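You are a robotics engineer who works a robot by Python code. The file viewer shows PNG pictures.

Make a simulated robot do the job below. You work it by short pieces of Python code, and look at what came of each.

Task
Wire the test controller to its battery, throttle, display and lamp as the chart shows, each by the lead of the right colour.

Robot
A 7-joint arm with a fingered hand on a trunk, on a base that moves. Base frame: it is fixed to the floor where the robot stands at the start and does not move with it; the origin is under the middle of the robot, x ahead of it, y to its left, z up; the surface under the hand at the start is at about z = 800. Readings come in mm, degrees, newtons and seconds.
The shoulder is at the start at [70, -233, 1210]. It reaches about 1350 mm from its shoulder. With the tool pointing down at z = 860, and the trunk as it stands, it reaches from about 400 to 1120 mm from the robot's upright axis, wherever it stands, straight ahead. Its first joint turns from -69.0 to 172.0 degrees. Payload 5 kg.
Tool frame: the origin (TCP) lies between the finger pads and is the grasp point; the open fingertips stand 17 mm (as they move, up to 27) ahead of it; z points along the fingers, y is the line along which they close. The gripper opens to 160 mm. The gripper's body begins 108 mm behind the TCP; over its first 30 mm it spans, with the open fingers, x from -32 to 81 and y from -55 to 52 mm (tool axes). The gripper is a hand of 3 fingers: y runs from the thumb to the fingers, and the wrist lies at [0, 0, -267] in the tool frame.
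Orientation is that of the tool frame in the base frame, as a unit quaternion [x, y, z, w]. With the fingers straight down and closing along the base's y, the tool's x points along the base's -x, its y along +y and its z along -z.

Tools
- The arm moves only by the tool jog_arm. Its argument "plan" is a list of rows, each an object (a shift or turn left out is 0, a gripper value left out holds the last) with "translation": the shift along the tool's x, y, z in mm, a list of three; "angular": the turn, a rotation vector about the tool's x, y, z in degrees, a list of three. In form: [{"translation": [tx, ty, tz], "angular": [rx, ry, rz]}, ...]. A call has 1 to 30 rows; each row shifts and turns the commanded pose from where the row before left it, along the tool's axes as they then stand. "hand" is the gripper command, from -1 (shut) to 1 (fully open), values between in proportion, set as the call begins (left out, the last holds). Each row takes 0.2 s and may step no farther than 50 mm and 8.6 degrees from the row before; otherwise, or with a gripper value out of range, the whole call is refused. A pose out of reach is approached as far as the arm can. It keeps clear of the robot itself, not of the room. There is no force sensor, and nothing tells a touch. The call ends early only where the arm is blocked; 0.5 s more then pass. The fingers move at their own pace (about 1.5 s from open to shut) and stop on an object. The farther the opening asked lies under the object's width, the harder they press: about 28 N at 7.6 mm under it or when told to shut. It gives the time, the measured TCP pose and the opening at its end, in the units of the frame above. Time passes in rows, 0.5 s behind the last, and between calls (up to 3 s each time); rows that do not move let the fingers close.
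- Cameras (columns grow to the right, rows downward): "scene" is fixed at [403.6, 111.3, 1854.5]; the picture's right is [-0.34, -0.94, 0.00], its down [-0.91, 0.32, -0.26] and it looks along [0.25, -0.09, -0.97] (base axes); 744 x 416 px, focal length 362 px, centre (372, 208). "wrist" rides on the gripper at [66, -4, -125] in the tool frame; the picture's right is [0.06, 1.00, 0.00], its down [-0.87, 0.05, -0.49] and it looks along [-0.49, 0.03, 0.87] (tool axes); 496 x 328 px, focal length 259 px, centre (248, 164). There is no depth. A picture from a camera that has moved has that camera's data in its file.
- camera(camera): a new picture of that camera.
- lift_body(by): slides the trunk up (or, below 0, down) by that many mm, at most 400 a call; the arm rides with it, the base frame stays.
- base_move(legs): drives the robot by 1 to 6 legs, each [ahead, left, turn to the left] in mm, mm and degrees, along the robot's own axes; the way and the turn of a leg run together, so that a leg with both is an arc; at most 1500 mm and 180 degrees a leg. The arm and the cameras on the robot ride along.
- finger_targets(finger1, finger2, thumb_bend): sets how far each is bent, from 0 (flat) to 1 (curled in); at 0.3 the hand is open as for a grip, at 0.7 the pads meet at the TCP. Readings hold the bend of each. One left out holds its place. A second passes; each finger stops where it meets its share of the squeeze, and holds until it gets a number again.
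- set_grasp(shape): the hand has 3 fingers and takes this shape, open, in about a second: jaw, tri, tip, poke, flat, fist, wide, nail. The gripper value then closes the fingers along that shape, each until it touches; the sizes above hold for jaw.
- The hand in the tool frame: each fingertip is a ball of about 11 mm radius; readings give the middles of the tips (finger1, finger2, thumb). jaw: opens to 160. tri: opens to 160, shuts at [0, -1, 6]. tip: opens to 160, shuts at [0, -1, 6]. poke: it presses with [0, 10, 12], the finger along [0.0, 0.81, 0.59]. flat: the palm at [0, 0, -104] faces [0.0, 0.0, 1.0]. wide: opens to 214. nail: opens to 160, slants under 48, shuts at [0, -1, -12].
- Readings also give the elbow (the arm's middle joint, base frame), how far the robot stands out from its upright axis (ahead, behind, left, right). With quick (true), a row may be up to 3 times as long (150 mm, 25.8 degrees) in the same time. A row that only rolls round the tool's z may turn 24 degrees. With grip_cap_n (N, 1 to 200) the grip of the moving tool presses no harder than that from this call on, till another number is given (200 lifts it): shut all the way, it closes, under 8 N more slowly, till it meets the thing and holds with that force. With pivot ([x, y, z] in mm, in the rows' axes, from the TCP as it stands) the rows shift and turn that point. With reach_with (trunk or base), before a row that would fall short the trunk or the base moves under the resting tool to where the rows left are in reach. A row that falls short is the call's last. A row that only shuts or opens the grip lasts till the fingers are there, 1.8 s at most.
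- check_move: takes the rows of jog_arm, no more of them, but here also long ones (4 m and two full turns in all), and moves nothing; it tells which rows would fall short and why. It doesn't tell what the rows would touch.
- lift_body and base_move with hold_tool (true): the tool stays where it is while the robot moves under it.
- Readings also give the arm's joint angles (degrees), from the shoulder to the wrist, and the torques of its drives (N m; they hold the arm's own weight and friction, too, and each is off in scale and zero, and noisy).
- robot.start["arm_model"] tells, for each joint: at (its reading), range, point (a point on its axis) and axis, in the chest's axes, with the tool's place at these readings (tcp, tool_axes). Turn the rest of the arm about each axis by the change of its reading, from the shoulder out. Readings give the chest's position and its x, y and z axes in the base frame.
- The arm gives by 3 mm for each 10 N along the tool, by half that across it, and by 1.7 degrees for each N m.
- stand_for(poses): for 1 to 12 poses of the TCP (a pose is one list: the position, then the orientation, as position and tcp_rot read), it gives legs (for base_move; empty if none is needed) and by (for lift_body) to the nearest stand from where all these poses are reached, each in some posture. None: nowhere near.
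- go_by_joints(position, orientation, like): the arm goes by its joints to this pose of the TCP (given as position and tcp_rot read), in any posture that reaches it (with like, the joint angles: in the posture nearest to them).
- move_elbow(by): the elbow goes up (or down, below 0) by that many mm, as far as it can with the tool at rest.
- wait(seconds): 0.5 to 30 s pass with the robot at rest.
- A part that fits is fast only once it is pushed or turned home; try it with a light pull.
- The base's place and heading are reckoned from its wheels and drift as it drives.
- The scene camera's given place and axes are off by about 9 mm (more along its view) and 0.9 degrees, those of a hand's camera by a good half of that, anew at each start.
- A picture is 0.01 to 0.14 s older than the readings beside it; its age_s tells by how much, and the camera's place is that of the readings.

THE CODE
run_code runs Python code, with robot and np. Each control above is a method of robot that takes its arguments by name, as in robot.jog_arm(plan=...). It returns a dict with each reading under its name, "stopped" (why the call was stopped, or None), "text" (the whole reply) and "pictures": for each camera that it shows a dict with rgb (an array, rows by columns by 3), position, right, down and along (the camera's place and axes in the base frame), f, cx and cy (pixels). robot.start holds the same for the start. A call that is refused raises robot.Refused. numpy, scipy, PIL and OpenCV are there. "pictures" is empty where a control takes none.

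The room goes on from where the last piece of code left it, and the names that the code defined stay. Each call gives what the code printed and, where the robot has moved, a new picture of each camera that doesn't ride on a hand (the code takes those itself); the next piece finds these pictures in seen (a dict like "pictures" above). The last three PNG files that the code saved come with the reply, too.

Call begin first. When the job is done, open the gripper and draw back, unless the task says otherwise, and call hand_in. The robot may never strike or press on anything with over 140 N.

Request:
begin()

```text
The code runs in /workdir/runs/start0.
clock: 0.0
position: [586.4, -372.7, 1164.4]
tcp_rot: [0.0, 1.0, 0.0, 0.0]
gripper_width: 159.7
shape: jaw
bend: [0.3, 0.3, 0.3]
fingertips: [[15.1, 90.2, 6.9], [-15.6, 90.4, 5.8], [0.7, -92.1, 4.4]]
joint angles: [-13.7, 139.7, 25.5, 122.1, -62.8, 40.9, 60.2]
joint torques: [20.19, 32.86, 6.87, -16.93, 0.01, 0.4, 0.1]
elbow: [205.0, -581.5, 1628.6]
trunk travel left (down, up): [-600.0, 340.0]
robot x, y, heading: [-2.8, 0.4, -0.3]
stands out: [652.0, 280.0, 280.0, 690.0]
chest position: [3.2, -5.1, 1210.0]
chest axes: [[1.0, 0.0, -0.0028], [0.0, 1.0, 0.0045], [0.0028, -0.0045, 1.0]]
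at 0 s; pictures: scene
```

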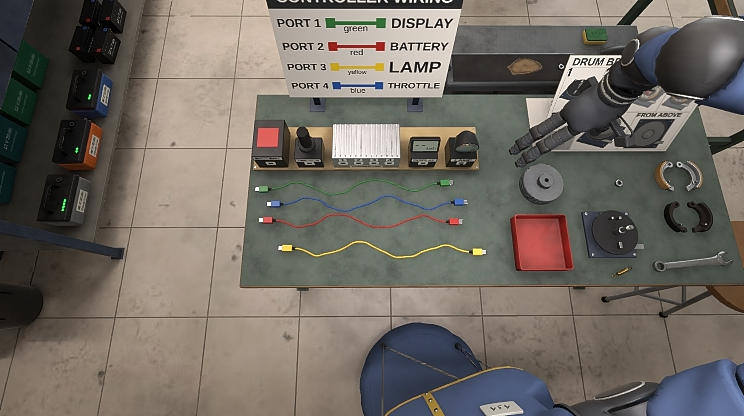

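```python
from PIL import Image
import json
print({k:v for k,v in robot.start.items() if k not in('pictures','text')})
p=robot.start['pictures']['scene']
print({k:v for k,v in p.items() if k!='rgb'})
im=Image.fromarray(p['rgb'])
im.crop((230,90,510,290)).resize((1400,1000),Image.LANCZOS).save('a.png')
r=robot.camera(camera='wrist')
w=r['pictures']['wrist']
print({k:v for k,v in w.items() if k!='rgb'})
Image.fromarray(w['rgb']).resize((992,656),Image.LANCZOS).save('b.png')
```

```text
{'stopped': None, 'clock': 0.0, 'position': [586.4, -372.7, 1164.4], 'tcp_rot': [0.0, 1.0, 0.0, 0.0], 'gripper_width': 159.7, 'shape': 'jaw', 'bend': [0.3, 0.3, 0.3], 'fingertips': [[15.1, 90.2, 6.9], [-15.6, 90.4, 5.8], [0.7, -92.1, 4.4]], 'joint angles': [-13.7, 139.7, 25.5, 122.1, -62.8, 40.9, 60.2], 'joint torques': [20.19, 32.86, 6.87, -16.93, 0.01, 0.4, 0.1], 'elbow': [205.0, -581.5, 1628.6], 'trunk travel left (down, up)': [-600.0, 340.0], 'robot x, y, heading': [-2.8, 0.4, -0.3], 'stands out': [652.0, 280.0, 280.0, 690.0], 'chest position': [3.2, -5.1, 1210.0], 'chest axes': [[1.0, 0.0, -0.0028], [0.0, 1.0, 0.0045], [0.0028, -0.0045, 1.0]], 'arm_model': {'at': [-13.73, 139.73, 25.49, 122.1, -62.8, 40.92, 60.22], 'range': [[-66.0, 170.0], [-23.0, 147.0], [-147.0, 147.0], [2.0, 144.0], [-84.0, 84.0], [-115.0, 115.0], [-172.0, 172.0]], 'point': [[66.6, -139.9, 1.4], [66.6, -227.8, 1.7], [96.8, -336.2, 127.2], [202.7, -576.6, 422.1], [525.7, -327.5, 299.7], [579.6, -358.8, 229.0], [579.8, -359.2, 174.0]], 'axis': [[0.0, -1.0, 0.0045], [-0.9721, 0.0011, 0.2346], [0.179, -0.6431, 0.7446], [-0.2814, 0.6917, 0.6651], [0.6526, -0.3702, 0.6611], [0.4971, 0.8677, -0.0048], [0.0047, -0.0082, -1.0]], 'slides': [False, False, False, False, False, False, False], 'tcp': [580.8, -361.0, -37.7], 'tool_axes':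 [[-1.0, 0.0004, -0.0047], [0.0004, 1.0, -0.0082], [0.0047, -0.0082, -1.0]]}}
{'position': array([ 403.6,  111.3, 1854.5]), 'right': array([-0.3352, -0.9422,  0.    ]), 'down': array([-0.9096,  0.3236, -0.2605]), 'along': array([ 0.2454, -0.0873, -0.9655]), 'f': 361.6, 'cx': 372.0, 'cy': 208.0, 'age_s': 0.081}
{'position': array([ 520.9, -375.2, 1288.3]), 'right': array([-0.0628,  0.998 ,  0.0026]), 'down': array([0.87  , 0.0534, 0.4902]), 'along': array([ 0.4891,  0.0331, -0.8716]), 'f': 259.2, 'cx': 248.0, 'cy': 164.0, 'age_s': 0.041}
at 0 s; pictures: a.png, b.png
```

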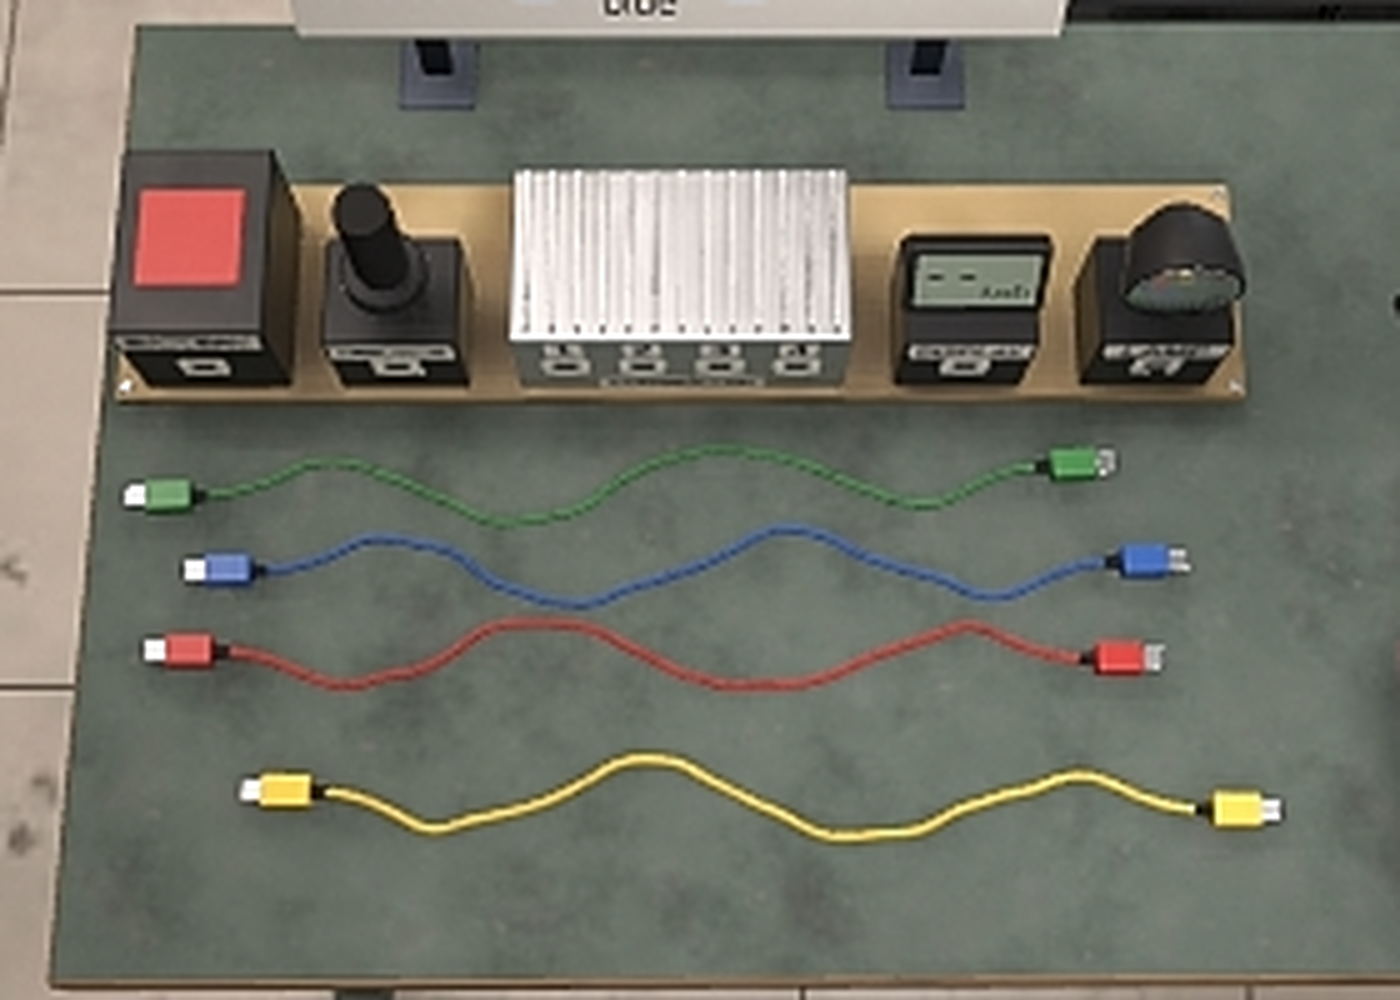

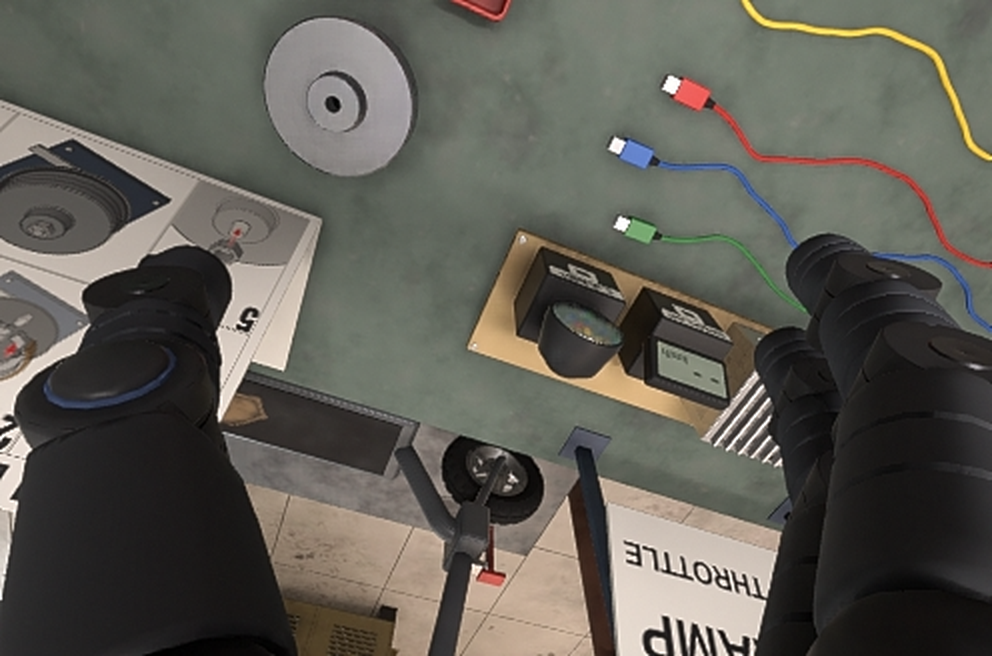

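```python
from scipy.spatial.transform import Rotation as Rot
import cv2
np.set_printoptions(precision=1,suppress=True)
def ray(c,u,v):
    d=np.array(c['along'])+(u-c['cx'])/c['f']*np.array(c['right'])+(v-c['cy'])/c['f']*np.array(c['down'])
    return d/np.linalg.norm(d)
def onz(c,u,v,z):
    d=ray(c,u,v);o=np.array(c['position']);return o+d*(z-o[2])/d[2]
def proj(c,P):
    d=np.array(P)-np.array(c['position'])
    zz=d@np.array(c['along'])
    return np.array([c['cx']+c['f']*(d@np.array(c['right']))/zz,c['cy']+c['f']*(d@np.array(c['down']))/zz])
def tri(obs):
    A=np.zeros((3,3));b=np.zeros(3)
    for c,u,v in obs:
        d=ray(c,u,v);M=np.eye(3)-np.outer(d,d);A+=M;b+=M@np.array(c['position'])
    P=np.linalg.solve(A,b)
    return P,[np.round(proj(c,P)-[u,v],1) for c,u,v in obs]
S0=p;W0=w
def sc(x,y): return 230+x/5,90+y/5
for n,(x,y),(u,v) in [('red',(1120,657),(692,93)),('blue',(1145,561),(636,153)),('green',(1073,463),(642,231)),('boardcorner',(1244,398),(520,229)),('bc2',(1228,184),(469,349))]:
    print(n,tri([(S0,*sc(x,y)),(W0,u/2,v/2)]))
for n,(x,y) in dict(gL=(168,495),gR=(1073,463),bL=(228,569),bR=(1145,561),rL=(190,650),rR=(1120,657),yL=(285,790),yR=(1237,808),tabNL=(50,985),tabFL=(137,27),tabN=(1400,980),boardNL=(117,400),boardNR=(1244,398)).items():
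    print(n,onz(S0,*sc(x,y),805))
print(r['text'])
```

```text
red (array([ 551.7, -201.9,  797.4]), [array([-0.2, -0.3]), array([ 0.1, -0.7])])
blue (array([ 603.4, -240.2,  796.1]), [array([-0.3, -0.7]), array([ 0.2, -1.3])])
green (array([ 674.6, -221.5,  802.1]), [array([-0.1, -0.6]), array([ 0.2, -1.1])])
boardcorner (array([ 680.2, -339.8,  798.6]), [array([-0.2, -0.9]), array([ 0.3, -1.5])])
bc2 (array([ 811.7, -383.5,  814.1]), [array([ 0.2, -0.8]), array([ 0.6, -1.1])])
gL [837.7 307.7 805. ]
gR [ 671.7 -220.2  805. ]
bL [780.2 285.9 805. ]
bR [ 599.4 -237.2  805. ]
rL [739.3 320.8 805. ]
rR [ 549.6 -199.7  805. ]
yL [639.6 290.7 805. ]
yR [ 443.6 -228.7  805. ]
tabNL [577.1 447.3 805. ]
tabFL [1157.   242.5  805. ]
tabN [ 322.7 -276.   805. ]
boardNL [908.1 321.3 805. ]
boardNR [ 675.5 -336.3  805. ]
taken
at 0 s; pictures: none, as the robot has not moved
```

```python
TH=np.radians(-19.5)
RT=Rot.from_euler('z',TH).as_matrix()   # table frame -> base
def B(p): return RT@np.array(p,float)
def T(p): return RT.T@np.array(p,float)
R0=np.array([[-1,0,0],[0,1,0],[0,0,-1.]])
def ori(yaw=0,tilt=0,roll=0):
    # yaw about vertical in table frame, tilt>0: fingers lean forward (toward -tool x)
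    return RT@Rot.from_euler('z',yaw,degrees=True).as_matrix()@Rot.from_euler('x',roll,degrees=True).as_matrix()@Rot.from_euler('y',-tilt,degrees=True).as_matrix()@R0
last={'r':r}
def pose(r=None):
    r=r or last['r']
    return np.array(r['position'],float),Rot.from_quat(r['tcp_rot']).as_matrix()
def mkrows(p0,Ra,p1,Rb,step=35,astep=7):
    rv=Rot.from_matrix(Ra.T@Rb).as_rotvec()
    n=int(max(1,np.ceil(np.linalg.norm(p1-p0)/step),np.ceil(np.degrees(np.linalg.norm(rv))/astep)))
    rows=[];Rc=Ra.copy()
    for i in range(n):
        rows.append({'translation':[float(x) for x in Rc.T@((p1-p0)/n)],'angular':[float(x) for x in np.degrees(rv/n)]})
        Rc=Rc@Rot.from_rotvec(rv/n).as_matrix()
    return rows
def show(r=None):
    r=r or last['r'];p_,R_=pose(r)
    M=RT.T@R_@R0.T
    e=Rot.from_matrix(M).as_euler('ZXY',degrees=True)
    print('T',T(p_),'yaw,roll,tilt',np.array([e[0],e[1],-e[2]]),'w',r['gripper_width'],'q',r['joint angles'],'stop',r['stopped'])
def goto(pt,Rb=None,step=35,astep=7,quiet=False,**kw):
    p0,Ra=pose()
    if Rb is None: Rb=Ra
    rows=mkrows(p0,Ra,B(pt),Rb,step,astep)
    for i in range(0,len(rows),30):
        r=robot.jog_arm(plan=rows[i:i+30],**kw);last['r']=r
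        if r['stopped']: print('STOPPED',r['text']);break
    if not quiet: show()
    return r
def chk(pt,Rb):
    p0,Ra=pose()
    rows=mkrows(p0,Ra,B(pt),Rb,100,20)
    return robot.check_move(plan=rows)['text']
def wcam(name=None,s=2):
    r=robot.camera(camera='wrist');w=r['pictures']['wrist']
    if name: Image.fromarray(w['rgb']).rotate(180).resize((496*s,328*s),Image.LANCZOS).save(name)
    return w
show()
for n,(x,y) in dict(gL=(168,495),gR=(1073,463),bL=(228,569),bR=(1145,561),rL=(190,650),rR=(1120,657),yL=(285,790),yR=(1237,808),tabNL=(50,985),tabFL=(137,27),tabN=(1400,980),boardNL=(117,400),boardNR=(1244,398),foot=(438,80),foot2=(925,80)).items():
    print(n,T(onz(S0,*sc(x,y),803)))
print(chk([600,60,1000],ori(0,30)))
```

```text
Traceback (most recent call last):
  File "code3", line 44, in <module>
    show()
    ~~~~^^
  File "code3", line 23, in show
    r=r or last['r'];p_,R_=pose(r)
                           ~~~~^^^
  File "code3", line 13, in pose
    return np.array(r['position'],float),Rot.from_quat(r['tcp_rot']).as_matrix()
                    ~^^^^^^^^^^^^
KeyError: 'position'
at 0 s; pictures: none, as the robot has not moved
```

```python
last['r']=robot.start
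show()
for n,(x,y) in dict(gL=(168,495),gR=(1073,463),bL=(228,569),bR=(1145,561),rL=(190,650),rR=(1120,657),yL=(285,790),yR=(1237,808),tabNL=(50,985),tabFL=(137,27),tabN=(1400,980),boardNL=(117,400),boardNR=(1244,398),foot=(438,80),foot2=(925,80)).items():
    print(n,T(onz(S0,*sc(x,y),803)))
print(chk([600,60,1000],ori(0,30)))
```

```text
T [ 677.2 -155.6 1164.4] yaw,roll,tilt [19.5  0.  -0. ] w 159.7 q [-13.7, 139.7, 25.5, 122.1, -62.8, 40.9, 60.2] stop None
gL [687.6 570.3 803. ]
gR [707.4  16.2 803. ]
bL [640.5 530.5 803. ]
bR [644.8 -24.  803. ]
rL [590.3 549.7 803. ]
rR [585.2  -5.2 803. ]
yL [506.2 488.  803. ]
yR [494.8 -68.  803. ]
tabNL [394.8 615.  803. ]
tabFL [1011.   615.5  803. ]
tabN [ 396.5 -153.2  803. ]
boardNL [749.5 606.7 803. ]
boardNR [749.8 -92.1 803. ]
foot [971.6 416.1 803. ]
foot2 [971.1  98.5 803. ]
would fall short: row 3 (row 3: joint 2, 4, 5 at its end (1 is at the shoulder); short by 25.0 mm and 3.0 degrees; another posture of the arm reaches the last pose; with reach_with the robot looks for a place from which the rows are in reach)
fingertips at the last pose, as now bent (base frame): [[606.0, -53.0, 988.0], [631.0, -62.0, 1003.0], [557.0, -229.0, 997.0]]
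at 0 s; pictures: scene
```

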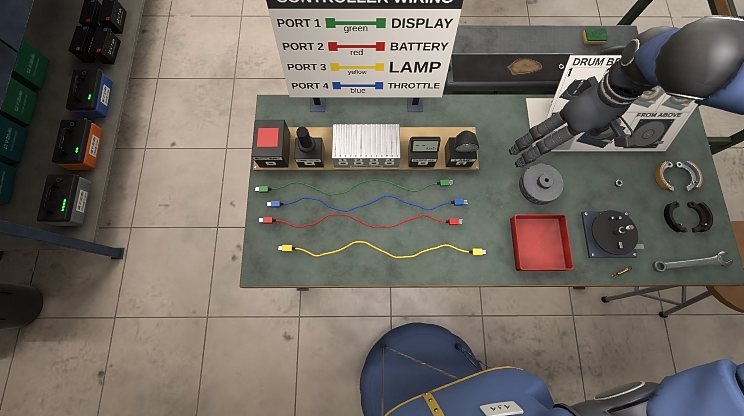

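```python
from scipy.optimize import least_squares
AM=robot.start['arm_model']
q0=np.array(AM['at']);rng=np.array(AM['range']);PT=np.array(AM['point']);AX=np.array(AM['axis']);AX/=np.linalg.norm(AX,axis=1)[:,None]
TC=np.array(AM['tcp']);TA=np.array(AM['tool_axes']).T
u_,_,v_=np.linalg.svd(TA);TA=u_@v_
def rod(a,t):
    K=np.array([[0,-a[2],a[1]],[a[2],0,-a[0]],[-a[1],a[0],0]]);return np.eye(3)+np.sin(t)*K+(1-np.cos(t))*K@K
def fk(q,full=False):
    R=np.eye(3);t=np.zeros(3);pts=[];axs=[]
    for i in range(7):
        pts.append(R@PT[i]+t);axs.append(R@AX[i])
        Ri=rod(AX[i],np.radians(q[i]-q0[i]));ti=PT[i]-Ri@PT[i]
        t=R@ti+t;R=R@Ri
    if full: return R@TC+t,R@TA,np.array(pts),np.array(axs)
    return R@TC+t,R@TA
mid=rng.mean(1);half=(rng[:,1]-rng[:,0])/2
def ik(pc,Rc,qs,it=60,center=0.15):
    q=np.array(qs,float)
    for k in range(it):
        p_,R_,pts,axs=fk(q,True)
        e=np.r_[(pc-p_)/500,Rot.from_matrix(Rc@R_.T).as_rotvec()]
        J=np.vstack([np.cross(axs,p_-pts).T/500,axs.T])
        Ji=J.T@np.linalg.inv(J@J.T+1e-4*np.eye(6))
        x=(q-mid)/half
        g=-center*np.sign(x)*np.abs(x)**5*(1 if k<it-8 else 0)
        dq=Ji@e+(np.eye(7)-Ji@J)@g
        dq*=min(1,0.3/max(1e-9,np.abs(dq).max()))
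        q=np.clip(q+np.degrees(dq),rng[:,0],rng[:,1])
    p_,R_=fk(q)
    err=np.linalg.norm(pc-p_)+np.degrees(np.linalg.norm(Rot.from_matrix(Rc@R_.T).as_rotvec()))*5
    return q,err,np.min(half-np.abs(q-mid))
def tochest(pt,Rb,stand):
    x,y,h,z=stand  # table frame stand; heading relative to table
    Rh=Rot.from_euler('z',h,degrees=True).as_matrix()
    return Rh.T@(np.array(pt)-[x,y,z]),Rh.T@RT.T@Rb
def poses(t): return [([690,570,812],ori(90,t)),([505,490,812],ori(90,t)),([740,560,835],ori(0,t)),([740,280,835],ori(0,t)),([740,-30,835],ori(0,t)),([707,16,812],ori(-90,t)),([495,-68,812],ori(-90,t))]
import time
t0=time.time()
for stand in [(0,0,19.5,1210),(0,0,19.5,1400),(0,400,0,1210),(0,400,0,1400),(0,400,20,1400),(-100,400,0,1400),(-100,400,0,1210),(0,200,20,1400),(0,200,20,1210)]:
  for t in (25,):
    out=[]
    for pt,Rb in poses(t):
        q,e,m=ik(*tochest(pt,Rb,stand),q0)
        out.append((round(e),round(m)))
    print(stand,t,out)
print(time.time()-t0)
```

```text
(0, 0, 19.5, 1210) 25 [(559, 0), (474, 0), (746, 0), (342, 0), (0, 4), (147, 0), (225, 0)]
(0, 0, 19.5, 1400) 25 [(712, 0), (645, 0), (871, 0), (511, 0), (143, 0), (324, 0), (370, 0)]
(0, 400, 0, 1210) 25 [(301, 0), (162, 0), (474, 0), (52, 0), (0, 19), (9, 0), (0, 5)]
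(0, 400, 0, 1400) 25 [(489, 0), (385, 0), (637, 0), (276, 0), (20, 0), (215, 0), (103, 0)]
(0, 400, 20, 1400) 25 [(233, 0), (204, 0), (358, 0), (56, 0), (0, 28), (55, 0), (0, 1)]
(-100, 400, 0, 1400) 25 [(532, 0), (381, 0), (649, 0), (313, 0), (76, 0), (285, 0), (110, 0)]
(-100, 400, 0, 1210) 25 [(354, 0), (164, 0), (497, 0), (99, 0), (0, 12), (72, 0), (0, 7)]
(0, 200, 20, 1400) 25 [(459, 0), (409, 0), (604, 0), (263, 0), (0, 1), (178, 0), (268, 0)]
(0, 200, 20, 1210) 25 [(262, 0), (191, 0), (449, 0), (40, 0), (0, 12), (34, 0), (148, 0)]
2.4249377250671387
at 0 s; pictures: none, as the robot has not moved
```

```python
rs=np.random.RandomState(0)
def ikm(pc,Rc,n=12):
    sols=[]
    for i in range(n):
        qs=q0 if i==0 else mid+half*rs.uniform(-.8,.8,7)
        q,e,m=ik(pc,Rc,qs,50)
        if e<2: sols.append((m,q))
    sols.sort(key=lambda s:-s[0])
    return sols
for stand in [(0,0,19.5,1210),(0,400,20,1210)]:
    print(stand)
    for pt,Rb in poses(25):
        s=ikm(*tochest(pt,Rb,stand),20)
        print(pt,[(round(m),np.round(q).astype(int).tolist()) for m,q in s[:3]])
def P7(pt,Rb): return [float(x) for x in list(B(pt))+list(Rot.from_matrix(Rb).as_quat())]
for t in (0,25):
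    print(robot.stand_for(poses=[P7(*a) for a in poses(t)])['text'])
```

```text
(0, 0, 19.5, 1210)
[690, 570, 812] [(26, [93, 3, -104, 77, -52, 3, 6]), (22, [85, 4, -91, 76, -62, -4, -1]), (22, [85, 4, -91, 75, -62, -4, -1])]
[505, 490, 812] [(29, [93, 7, -102, 106, -55, -12, 25]), (24, [89, 8, -98, 105, -60, -14, 23]), (24, [89, 8, -97, 105, -60, -14, 23])]
[740, 560, 835] [(8, [99, -15, -113, 63, -75, -5, 98]), (8, [98, -14, -110, 63, -76, -8, 97]), (7, [98, -14, -110, 62, -77, -8, 97])]
[740, 280, 835] [(13, [107, 12, -118, 104, -71, -13, 111]), (13, [107, 12, -118, 104, -71, -13, 111]), (13, [107, 12, -118, 104, -71, -13, 111])]
[740, -30, 835] [(10, [106, 47, -117, 128, -74, -25, 98]), (10, [106, 47, -117, 128, -74, -25, 98]), (10, [106, 47, -117, 128, -74, -25, 98])]
[707, 16, 812] []
[495, -68, 812] [(6, [115, 21, -133, 138, -71, 8, -146])]
(0, 400, 20, 1210)
[690, 570, 812] [(22, [84, 46, -91, 116, -62, -5, -3]), (22, [84, 46, -91, 116, -62, -5, -3]), (22, [83, 46, -90, 116, -62, -5, -3])]
[505, 490, 812] [(3, [67, 52, -75, 141, -74, -17, 12]), (3, [74, 53, -83, 141, -69, -17, 12]), (3, [77, 53, -87, 141, -66, -17, 12])]
[740, 560, 835] [(12, [108, 24, -119, 116, -72, -18, 110]), (12, [108, 24, -119, 116, -72, -18, 110]), (12, [108, 24, -119, 116, -72, -18, 110])]
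[740, 280, 835] [(13, [-51, 134, 28, 131, -50, -24, 91]), (13, [-51, 134, 28, 131, -50, -24, 91]), (13, [-51, 134, 28, 131, -50, -23, 91])]
[740, -30, 835] [(20, [74, 98, -83, 124, -63, -20, 42]), (19, [114, 6, 117, 125, 60, -20, 73]), (19, [116, 7, 119, 125, 57, -19, 73])]
[707, 16, 812] [(10, [-46, 131, 13, 119, -66, -1, 162]), (10, [-46, 131, 13, 119, -66, -1, 162])]
[495, -68, 812] [(2, [-24, 121, -14, 142, -67, -17, 167]), (2, [-26, 124, -15, 142, -62, -17, 167]), (2, [-26, 125, -15, 142, -62, -17, 167])]
legs: [[0.0, 225.0, 0.0]]
by: 0.0
legs: [[-75.0, 150.0, 0.0], [0.0, 0.0, 15.0]]
by: 0.0
at 0 s; pictures: scene
```

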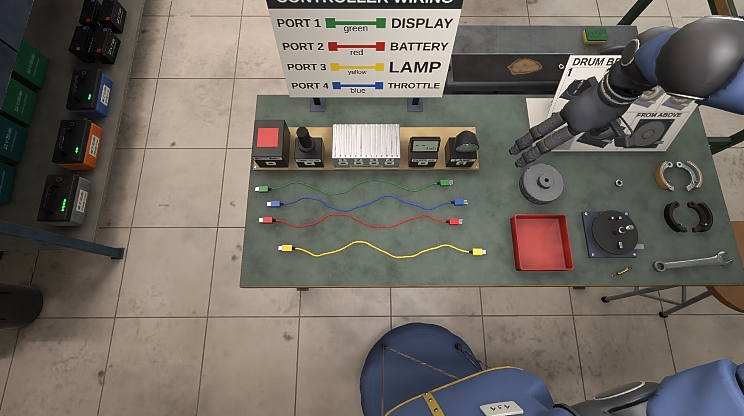

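```python
def evalstand(stand,t,seed):
    ps=poses(t)
    qc,e,m=ik(*tochest(*ps[3],stand),seed,40)
    if e>2: return -100,None
    res={3:(qc,m)}
    for i,frm in [(2,3),(4,3),(0,2),(1,0),(5,4),(6,5)]:
        q,e,m=ik(*tochest(*ps[i],stand),res[frm][0],30)
        if e>2: return -50,None
        res[i]=(q,m)
    return min(v[1] for v in res.values()),res
t0=time.time()
best=[]
for k in range(700):
    stand=(rs.uniform(-350,30),rs.uniform(-50,650),rs.uniform(-30,70),rs.uniform(850,1400))
    for seed in ([-40,130,20,110,-50,-20,90],[80,60,-85,110,-60,-15,70]):
        m,res=evalstand(stand,25,seed)
        if res: best.append((m,np.round(stand),res))
    if time.time()-t0>80: break
best.sort(key=lambda b:-b[0])
print(k,len(best))
for m,s,res in best[:14]:
    print(round(m),s,[np.round(res[i][0]).astype(int).tolist() for i in (0,3,5)])
```

```text
557 194
25 [-285.  488.   67. 1364.] [[-5, 105, -55, 92, -5, 21, -13], [5, 113, -81, 99, -4, -9, 67], [12, 105, -92, 77, -34, 14, 142]]
24 [-220.  635.   55. 1348.] [[-4, 107, -52, 100, -10, 20, -22], [6, 115, -79, 103, -2, -8, 57], [12, 106, -85, 78, -38, 10, 131]]
24 [-220.  635.   55. 1348.] [[38, 102, -79, 99, -28, 17, -32], [56, 115, -102, 102, -26, -11, 41], [57, 107, -108, 75, -55, -1, 118]]
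22 [-216.  638.   58. 1319.] [[0, 112, -63, 102, -2, 21, -19], [10, 119, -88, 104, 1, -6, 57], [18, 110, -95, 80, -34, 12, 132]]
22 [-196.  582.   50. 1364.] [[44, 92, -76, 101, -37, 10, -32], [52, 108, -94, 106, -31, -18, 45], [44, 102, -92, 83, -58, -6, 125]]
21 [-340.  616.   58. 1193.] [[3, 113, -49, 89, -19, 36, -21], [22, 121, -75, 93, -22, 7, 52], [23, 108, -77, 61, -59, 16, 113]]
21 [-196.  582.   50. 1364.] [[-6, 95, -31, 101, -32, 11, -29], [0, 111, -63, 107, -13, -15, 57], [11, 104, -70, 84, -49, 0, 131]]
20 [-249.  389.   69. 1308.] [[-1, 109, -51, 100, -11, 16, -8], [11, 119, -78, 109, -15, -13, 71], [21, 113, -90, 90, -45, 8, 145]]
18 [-285.  488.   67. 1364.] [[36, 101, -81, 92, -22, 19, -23], [54, 115, -105, 99, -26, -12, 52], [60, 109, -115, 73, -55, 2, 126]]
18 [-249.  389.   69. 1308.] [[42, 103, -78, 99, -31, 13, -18], [58, 118, -97, 108, -39, -18, 58], [51, 114, -102, 88, -61, 0, 136]]
17 [-302.  564.   46. 1399.] [[55, 78, -80, 80, -47, 14, -41], [53, 94, -88, 90, -37, -14, 41], [44, 87, -80, 60, -67, -8, 113]]
17 [-334.  321.   65. 1351.] [[53, 85, -78, 80, -44, 14, -28], [55, 102, -89, 94, -43, -17, 57], [43, 99, -87, 73, -67, 0, 133]]
17 [-224.  643.   34. 1051.] [[-24, 117, 7, 102, -41, 32, -21], [12, 115, -26, 105, -53, 2, 48], [-13, 121, -26, 81, -67, 14, 118]]
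16 [-216.  638.   58. 1319.] [[39, 108, -83, 102, -24, 19, -30], [60, 122, -105, 103, -29, -10, 40], [66, 114, -112, 76, -60, -4, 114]]
at 0 s; pictures: none, as the robot has not moved
```

```python
ims=[]
for sh in ('tip','nail','tri'):
    r=robot.set_grasp(shape=sh);last['r']=r
    print(sh,r['gripper_width'],r['fingertips'],r['bend'])
    for h in (-0.5,-0.75):
        r=robot.jog_arm(plan=[{}]*6,hand=h);last['r']=r
        print(sh,h,r['gripper_width'],r['fingertips'],r['bend'])
        w=wcam();ims.append(np.rot90(w['rgb'],2))
Image.fromarray(np.vstack([np.hstack(ims[0::2]),np.hstack(ims[1::2])])).save('a.png')
s=r['pictures']['scene'];Image.fromarray(s['rgb']).crop((480,40,680,200)).resize((1000,800),Image.LANCZOS).save('b.png')
print(r['text'])
```

```text
tip 159.7 [[15.1, 90.2, 6.9], [-15.6, 90.4, 5.8], [0.7, -92.1, 4.4]] [0.3, 0.3, 0.3]
tip -0.5 39.5 [[14.7, 29.5, 5.6], [-14.8, 29.7, 6.3], [0.8, -31.8, 5.2]] [0.6, 0.6, 0.6]
tip -0.75 18.4 [[14.8, 19.7, 6.8], [-14.8, 20.0, 6.5], [-0.1, -21.1, 4.9]] [0.65, 0.65, 0.65]
nail 159.4 [[15.1, 88.3, 6.9], [-14.9, 89.1, 7.0], [-0.5, -90.2, 5.5]] [0.31, 0.31, 0.32]
nail -0.5 40.1 [[15.1, 31.4, -11.7], [-14.8, 31.5, -12.4], [0.2, -31.8, -12.9]] [0.64, 0.64, 0.5]
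nail -0.75 20.0 [[14.5, 19.6, -12.4], [-15.2, 20.7, -11.8], [-0.2, -22.1, -12.6]] [0.71, 0.71, 0.56]
tri 159.0 [[14.5, 89.6, 7.0], [-14.6, 89.4, 7.0], [0.4, -87.4, 6.2]] [0.31, 0.31, 0.32]
tri -0.5 39.5 [[14.6, 30.2, 5.9], [-15.4, 29.6, 6.1], [0.4, -31.5, 4.2]] [0.6, 0.6, 0.6]
tri -0.75 20.0 [[15.4, 20.5, 5.9], [-15.1, 19.7, 5.9], [0.2, -21.6, 5.1]] [0.65, 0.65, 0.65]
Traceback (most recent call last):
  File "code8", line 11, in <module>
    s=r['pictures']['scene'];Image.fromarray(s['rgb']).crop((480,40,680,200)).resize((1000,800),Image.LANCZOS).save('b.png')
      ~~~~~~~~~~~~~^^^^^^^^^
KeyError: 'scene'
at 20 s; pictures: scene, a.png
```

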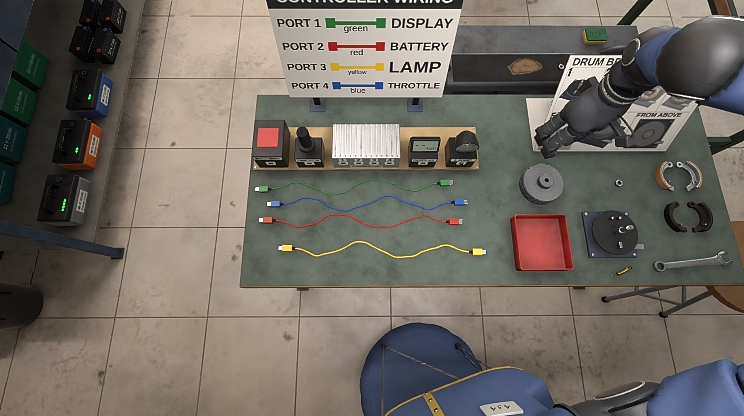

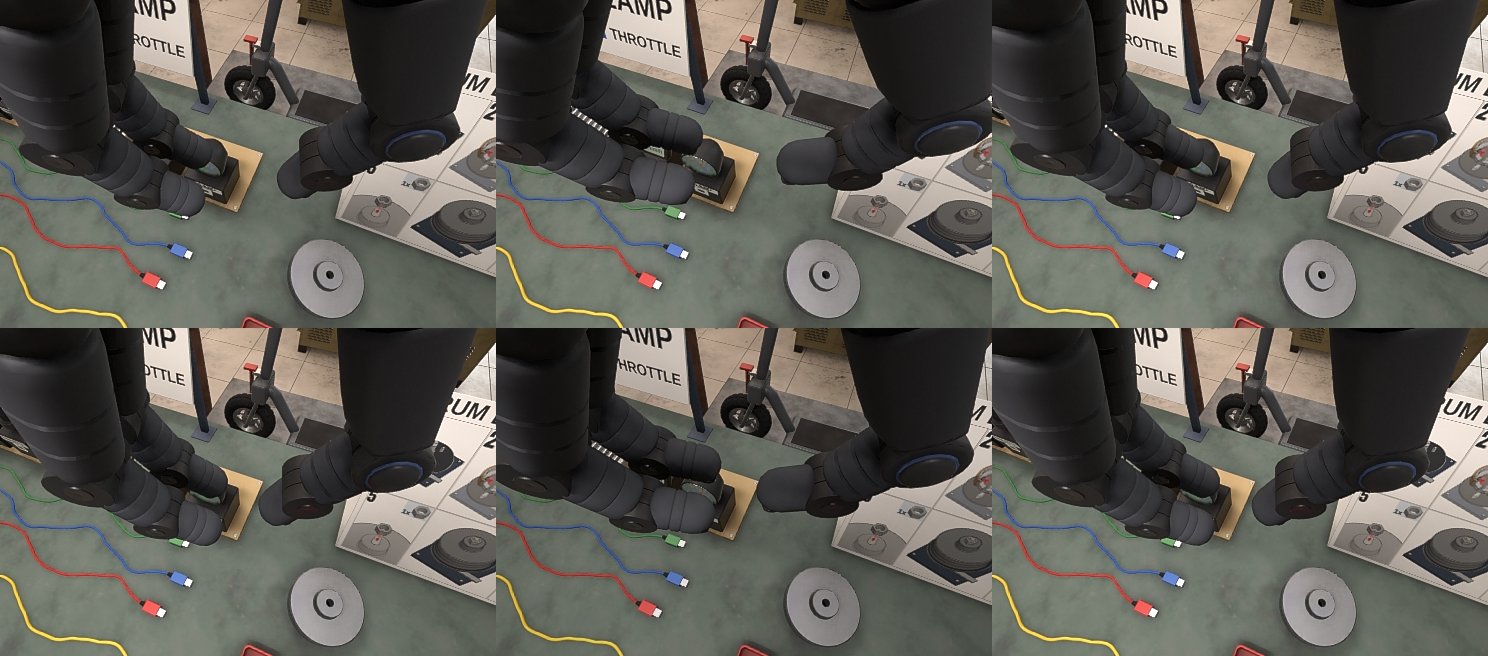

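```python
t0=time.time()
best=[]
for k in range(2000):
    stand=(rs.uniform(-220,0),rs.uniform(350,700),rs.uniform(40,80),rs.uniform(1200,1450))
    seed=[5,113,-81,99,-4,-9,67]
    m,res=evalstand(stand,25,seed)
    if res and m>10:
        m0,res0=evalstand(stand,0,seed)
        if res0: best.append((min(m,m0),np.round(stand),res,res0))
    if time.time()-t0>40: break
best.sort(key=lambda b:-b[0])
print(k,len(best))
for m,s,res,res0 in best[:14]:
    print(round(m),s,[np.round(res0[i][0]).astype(int).tolist() for i in (1,3,6)])
r=robot.set_grasp(shape='jaw');last['r']=r
```

```text
209 72
16 [-210.  500.   60. 1312.] [[-3, 111, -42, 128, -41, -7, -3], [4, 115, -63, 97, -30, 19, 62], [46, 131, -121, 102, -21, 16, 123]]
16 [-189.  611.   60. 1420.] [[-6, 107, -59, 123, -24, -13, -15], [1, 108, -75, 90, -15, 19, 59], [-14, 96, -122, 83, 46, 11, 156]]
16 [-185.  671.   53. 1324.] [[0, 116, -58, 128, -29, -7, -18], [2, 115, -68, 92, -24, 23, 53], [51, 126, -126, 86, -21, 25, 112]]
16 [-169.  542.   56. 1441.] [[9, 95, -57, 123, -45, -19, -12], [2, 104, -63, 94, -28, 11, 58], [4, 104, -119, 95, 24, 10, 143]]
15 [-200.  570.   61. 1325.] [[0, 116, -58, 129, -29, -8, -9], [4, 117, -74, 95, -19, 22, 61], [52, 132, -129, 94, -20, 20, 117]]
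14 [-219.  578.   50. 1211.] [[1, 116, -33, 130, -50, 3, -8], [1, 118, -47, 94, -42, 25, 53], [45, 132, -102, 98, -39, 22, 113]]
14 [-153.  655.   43. 1323.] [[-15, 107, -26, 130, -46, -11, -14], [-4, 109, -42, 96, -43, 15, 48], [34, 120, -108, 94, -19, 21, 116]]
13 [-214.  524.   64. 1359.] [[-3, 112, -55, 125, -30, -9, -7], [3, 114, -75, 94, -19, 20, 64], [51, 129, -134, 96, -14, 18, 123]]
13 [ -85.  372.   66. 1423.] [[19, 86, -58, 130, -60, -27, 11], [5, 109, -68, 110, -26, 1, 73], [-8, 103, -116, 115, 34, -8, 143]]
12 [-206.  682.   56. 1243.] [[11, 126, -67, 130, -29, 1, -19], [3, 122, -75, 92, -19, 30, 55], [55, 135, -119, 84, -37, 29, 103]]
11 [-217.  657.   43. 1273.] [[-9, 111, -27, 126, -48, -2, -16], [-10, 110, -34, 88, -46, 22, 45], [37, 121, -102, 89, -31, 25, 112]]
11 [-195.  446.   62. 1420.] [[18, 93, -58, 121, -53, -17, -5], [3, 105, -62, 95, -31, 12, 63], [17, 110, -123, 102, 15, 8, 142]]
11 [ -39.  640.   47. 1449.] [[4, 92, -59, 133, -43, -31, -16], [1, 106, -65, 105, -25, 3, 53], [-6, 101, -114, 95, 30, 7, 136]]
11 [-177.  550.   61. 1297.] [[3, 117, -57, 133, -33, -8, -6], [5, 120, -74, 101, -20, 20, 62], [48, 135, -127, 100, -20, 19, 118]]
at 21 s; pictures: scene
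```

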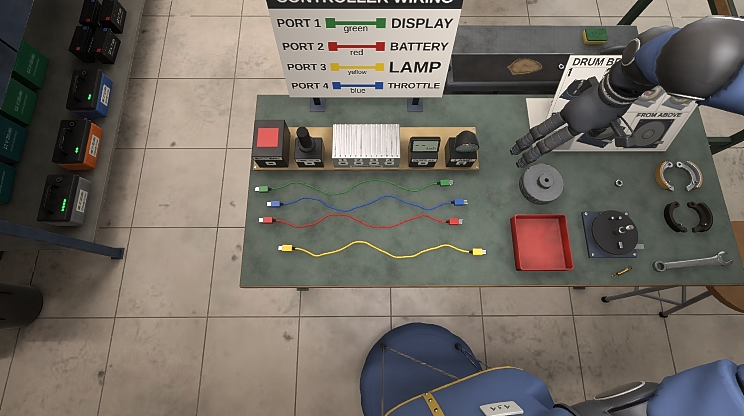

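```python
goto(T(pose()[0]),ori(135,10))
w=wcam('a.png')
for P in [(-200,530,0),(-480,530,0),(-200,810,0),(-200,250,0)]:
    print(P,(np.array([496,328])-proj(w,B(P)))*2)
```

```text
T [ 676.4 -153.5 1166.8] yaw,roll,tilt [135.1   0.1  10. ] w 159.0 q [-14.9, 135.3, 25.7, 118.5, -63.0, 47.8, -58.7] stop None
(-200, 530, 0) [473.7 294.8]
(-480, 530, 0) [424.2 252.1]
(-200, 810, 0) [533.5 257.5]
(-200, 250, 0) [405.1 337.5]
at 25 s; pictures: scene, a.png
```

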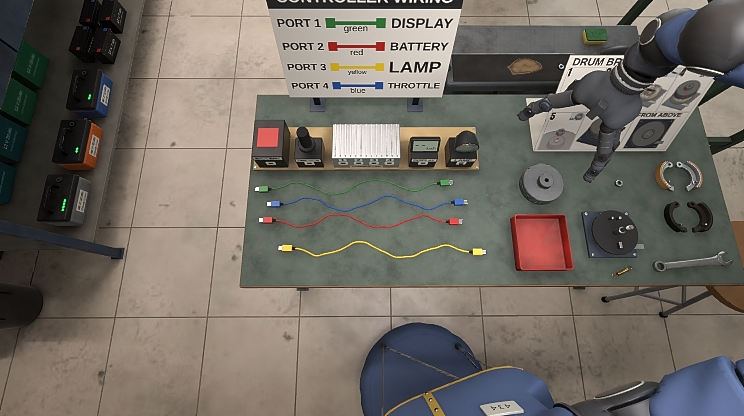

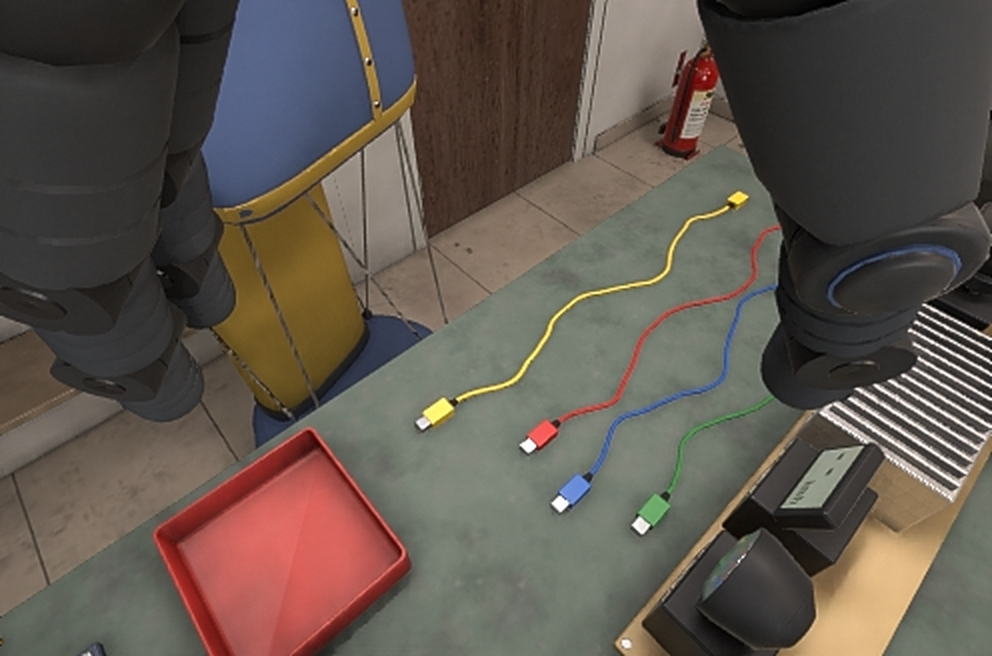

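```python
def px(x,y,s=2): return 496-x/s,328-y/s
for xy in [(430,238),(575,160),(660,118),(680,155),(380,270),(10,470),(130,395)]:
    print(xy,T(onz(w,*px(*xy),0)))
```

```text
(430, 238) [-528.3  592.4    0. ]
(575, 160) [-528.5 1379.4    0. ]
(660, 118) [-506.9 1953.5    0. ]
(680, 155) [-251.9 1761.4    0. ]
(380, 270) [-506.5  358.1    0. ]
(10, 470) [-508.9 -771.1    0. ]
(130, 395) [-543.3 -465.3    0. ]
at 25 s; pictures: none, as the robot has not moved
```

```python
seed=[5,113,-81,99,-4,-9,67]
for stand in [(-100,560,55,1430),(-100,560,65,1430),(-100,650,55,1430),(-100,450,65,1430),(-100,560,55,1500),(-100,650,45,1400),(-100,650,55,1350),(-100,600,58,1460)]:
    o=[]
    for t in (0,20,40):
        m,res=evalstand(stand,t,seed);o.append([round(res[i][1]) for i in range(7)] if res else None)
    print(stand,o)
```

```text
(-100, 560, 55, 1430) [[21, 14, 19, 39, 41, 32, 27], [33, 15, 29, 31, 42, 30, 30], [37, 22, 23, 27, 31, 24, 17]]
(-100, 560, 65, 1430) [[32, 12, 36, 35, 34, 13, 19], [32, 16, 26, 32, 32, 19, 21], [38, 23, 22, 28, 18, 16, 11]]
(-100, 650, 55, 1430) [[33, 14, 35, 37, 41, 27, 23], [34, 18, 28, 36, 40, 31, 29], [40, 26, 22, 32, 24, 28, 21]]
(-100, 450, 65, 1430) [[25, 13, 25, 37, 41, 22, 26], [33, 14, 30, 28, 41, 19, 22], [36, 19, 25, 23, 25, 12, 5]]
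(-100, 560, 55, 1500) [[27, 20, 23, 46, 48, 27, 27], [39, 22, 34, 36, 48, 29, 27], [44, 29, 29, 33, 33, 24, 15]]
(-100, 650, 45, 1400) [[14, 13, 9, 40, 41, 40, 29], [34, 16, 25, 33, 39, 42, 36], [38, 23, 22, 28, 39, 25, 29]]
(-100, 650, 55, 1350) [[28, 8, 33, 30, 35, 31, 10], [29, 12, 22, 28, 32, 34, 28], [34, 20, 16, 26, 21, 28, 26]]
(-100, 600, 58, 1460) [[36, 16, 34, 39, 43, 22, 22], [35, 19, 30, 35, 41, 27, 26], [41, 27, 25, 32, 25, 23, 16]]
at 25 s; pictures: none, as the robot has not moved
```

```python
goto(T(pose()[0]),ori(19.5,0))
d=B([-100,600,0])
r=robot.base_move(legs=[[float(d[0]),float(d[1]),0],[0,0,35.5]]);last['r']=r
print(r['text']);show()
```

```text
T [ 675.6 -154.8 1165. ] yaw,roll,tilt [19.  -0.2  0.2] w 159.0 q [-18.2, 134.2, 34.7, 122.0, -72.2, 38.5, 59.4] stop None
clock: 33.6
position: [799.3, 652.3, 1165.4]
tcp_rot: [-0.317, 0.948, -0.003, 0.002]
gripper_width: 159.0
shape: jaw
bend: [0.3, 0.3, 0.31]
fingertips: [[15.4, 91.7, 6.9], [-15.2, 91.5, 6.9], [-0.1, -92.3, 3.7]]
joint angles: [-18.2, 134.4, 34.7, 122.0, -72.3, 38.6, 59.2]
joint torques: [22.05, 32.56, 7.23, -15.14, -0.04, 0.35, 0.04]
elbow: [665.1, 236.7, 1587.8]
trunk travel left (down, up): [-600.0, 340.0]
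robot x, y, heading: [102.8, 588.8, 37.2]
stands out: [651.0, 280.0, 280.0, 726.0]
chest position: [114.3, 590.8, 1209.3]
chest axes: [[0.7967, 0.6043, -0.0039], [-0.6043, 0.7968, 0.0039], [0.0055, -0.0008, 1.0]]
T [ 535.7  881.7 1165.4] yaw,roll,tilt [56.5 -0.4  0.1] w 159.0 q [-18.2, 134.4, 34.7, 122.0, -72.3, 38.6, 59.2] stop None
at 34 s; pictures: scene
```

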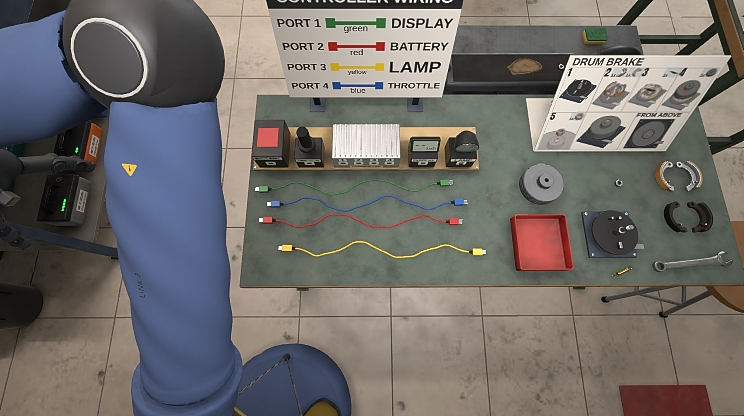

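```python
r=robot.lift_body(by=270,hold_tool=True);last['r']=r
print(r['text']);show()
def chest(r=None):
    r=r or last['r'];return np.array(r['chest position']),np.array(r['chest axes']).T
def ikT(pt,Rb,seed):
    c,A=chest();return ik(A.T@(B(pt)-c),A.T@Rb,seed)
print(ikT([600,400,1000],ori(0,30),seed))
print(chk([600,400,1000],ori(0,30)))
```

```text
clock: 38.1
position: [798.4, 651.4, 1165.7]
tcp_rot: [-0.318, 0.948, -0.002, 0.003]
gripper_width: 159.0
shape: jaw
bend: [0.3, 0.3, 0.31]
fingertips: [[15.4, 91.7, 6.9], [-15.2, 91.5, 6.9], [-0.1, -92.3, 3.7]]
joint angles: [-41.0, 130.6, 29.7, 128.8, -57.5, 11.2, 66.6]
joint torques: [26.98, 29.44, 7.99, -6.5, -0.05, 0.44, 0.1]
elbow: [773.0, 286.0, 1746.6]
trunk travel left (down, up): [-870.0, 70.0]
robot x, y, heading: [102.8, 588.8, 37.2]
stands out: [641.0, 280.0, 280.0, 755.0]
chest position: [116.5, 589.1, 1480.8]
chest axes: [[0.7968, 0.6042, -0.0035], [-0.6042, 0.7968, 0.0047], [0.0056, -0.0017, 1.0]]
T [ 535.2  880.5 1165.7] yaw,roll,tilt [56.6 -0.3  0.3] w 159.0 q [-41.0, 130.6, 29.7, 128.8, -57.5, 11.2, 66.6] stop None
(array([  2.7, 118.2, -83. , 141.4,   9.9, -48.3,  52.1]), np.float64(2.7128359833438877e-13), np.float64(2.575858159462399))
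would fall short: row 3, 4, 5, 6 (row 3: joint 4 at its end (1 is at the shoulder); short by 43.0 mm and 5.0 degrees; another posture of the arm reaches the last pose; with reach_with the robot looks for a place from which the rows are in reach)
fingertips at the last pose, as now bent (base frame): [[720.0, 266.0, 987.0], [745.0, 257.0, 1002.0], [670.0, 89.0, 998.0]]
at 38 s; pictures: scene
```

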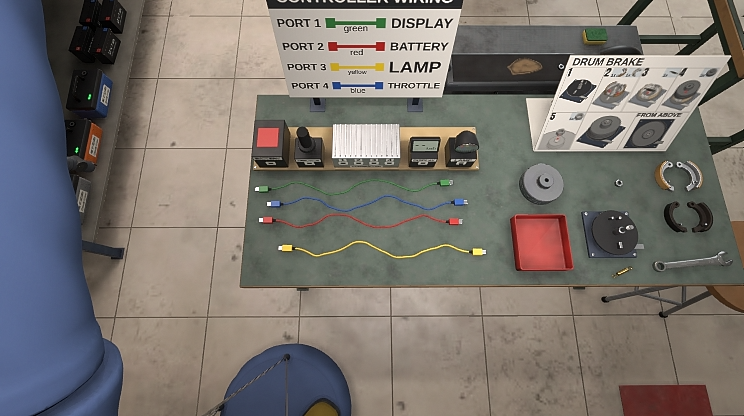

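```python
def gj(pt,Rb,like=None):
    if like is None:
        q,e,m=ikT(pt,Rb,seed);like=[float(x) for x in q];print('like',q,round(e,1),round(m))
    r=robot.go_by_joints(position=[float(x) for x in B(pt)],orientation=[float(x) for x in Rot.from_matrix(Rb).as_quat()],like=like)
    last['r']=r;show();return r
r=gj([620,600,1030],ori(20,0))
print(r['text'])
```

```text
like [ -4.6 111.1 -29.5 130.1 -50.4  -3.8  70.6] 0.0 14
T [ 620.6  600.  1030.3] yaw,roll,tilt [20.  -0.2 -0.2] w 159.0 q [-4.3, 110.7, -28.7, 130.7, -52.0, -4.1, 71.3] stop None
clock: 41.6
position: [785.3, 358.4, 1030.3]
tcp_rot: [-0.004, 1.0, -0.002, -0.002]
gripper_width: 159.0
shape: jaw
bend: [0.3, 0.3, 0.31]
fingertips: [[15.4, 91.7, 6.9], [-15.2, 91.5, 6.9], [-0.1, -92.3, 3.7]]
joint angles: [-4.3, 110.7, -28.7, 130.7, -52.0, -4.1, 71.3]
joint torques: [10.93, 60.53, 7.31, -0.44, 0.01, 0.33, 0.12]
elbow: [660.9, 53.4, 1659.8]
trunk travel left (down, up): [-870.0, 70.0]
robot x, y, heading: [102.8, 588.8, 37.2]
stands out: [480.0, 280.0, 280.0, 871.0]
chest position: [116.3, 586.6, 1481.6]
chest axes: [[0.7969, 0.6042, -0.002], [-0.6041, 0.7969, 0.0061], [0.0053, -0.0037, 1.0]]
at 42 s; pictures: scene
```

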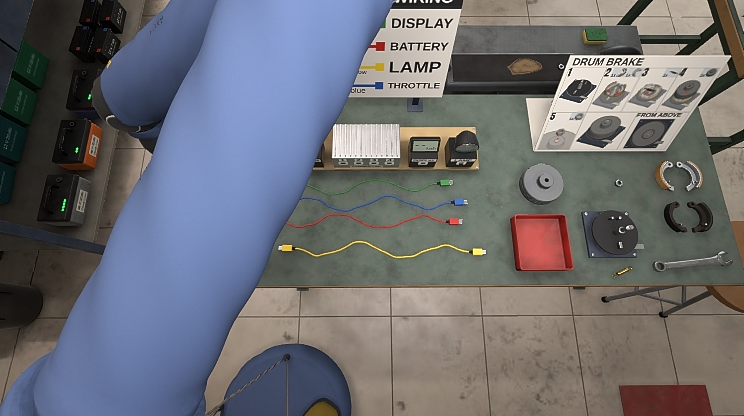

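```python
V={}
goto([660,520,900],ori(0,15))
V['a']=(wcam('a.png',3),last['r'])
```

```text
T [661.2 518.6 898.9] yaw,roll,tilt [ 0.   0.4 15.1] w 159.0 q [-4.7, 104.2, -48.7, 126.7, -33.2, -30.8, 78.1] stop None
at 43 s; pictures: scene, a.png
```

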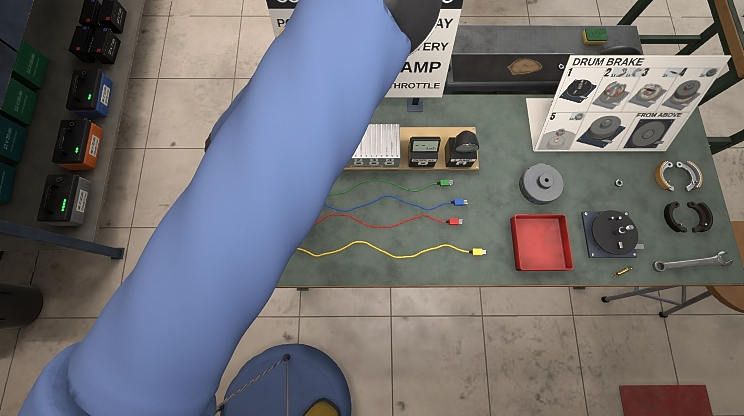

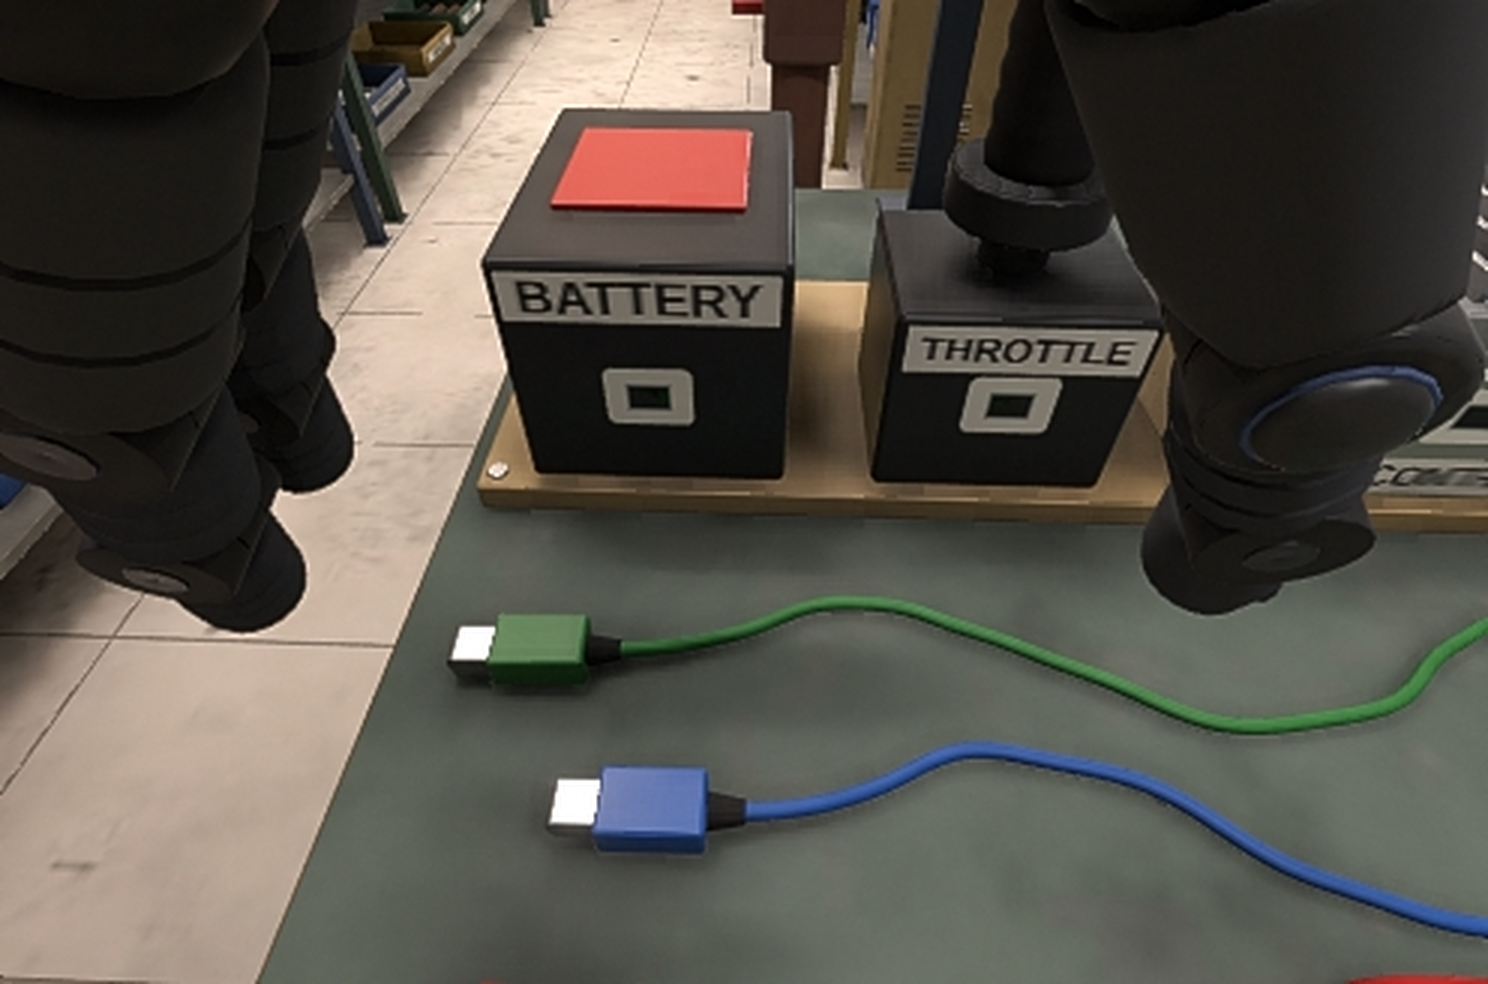

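```python
views=[V['a']]
def snap():
    w=wcam();views.append((w,last['r']));return w
def sheet(idx,name,cols=2,s=1.5):
    ims=[cv2.resize(np.ascontiguousarray(np.rot90(views[i][0]['rgb'],2)),None,fx=s,fy=s,interpolation=cv2.INTER_CUBIC) for i in idx]
    for im,i in zip(ims,idx): cv2.putText(im,str(i),(5,25),0,0.9,(0,255,255),2)
    while len(ims)%cols: ims.append(np.zeros_like(ims[0]))
    Image.fromarray(np.vstack([np.hstack(ims[i:i+cols]) for i in range(0,len(ims),cols)])).save(name)
for y in (440,350,290,230,120,30,-30):
    goto([670,y,895],ori(0,15));snap()
sheet([1,2,3,4],'a.png');sheet([5,6,7],'b.png')
```

```text
T [669.3 440.7 896.4] yaw,roll,tilt [ 0.1 -0.2 15.1] w 159.0 q [-5.9, 109.9, -59.9, 125.3, -18.2, -27.5, 70.9] stop None
T [671.6 350.6 893.5] yaw,roll,tilt [-0.1  0.3 15. ] w 159.0 q [-6.7, 113.3, -72.6, 122.4, -2.4, -22.5, 63.1] stop None
T [669.3 290.5 894.3] yaw,roll,tilt [ 0.1 -0.1 14.7] w 159.0 q [-7.4, 114.2, -79.6, 120.1, 5.4, -19.4, 59.4] stop None
T [664.7 231.4 894.8] yaw,roll,tilt [ 0.1 -0.2 15.2] w 159.0 q [-8.1, 114.1, -86.5, 117.3, 13.2, -16.6, 56.3] stop None
T [672.  118.1 894.7] yaw,roll,tilt [ 0.   0.5 15. ] w 159.0 q [-10.1, 111.7, -97.4, 108.2, 26.0, -8.3, 54.7] stop None
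T [668.3  31.2 897. ] yaw,roll,tilt [-0.  -0.2 15. ] w 159.0 q [-10.8, 108.4, -105.7, 100.5, 34.3, -4.2, 55.7] stop None
T [673.1 -30.8 894.5] yaw,roll,tilt [ 0.1 -0.  14.8] w 159.0 q [-11.2, 104.7, -111.8, 93.0, 40.7, -1.2, 58.5] stop None
at 51 s; pictures: scene, a.png, b.png
```

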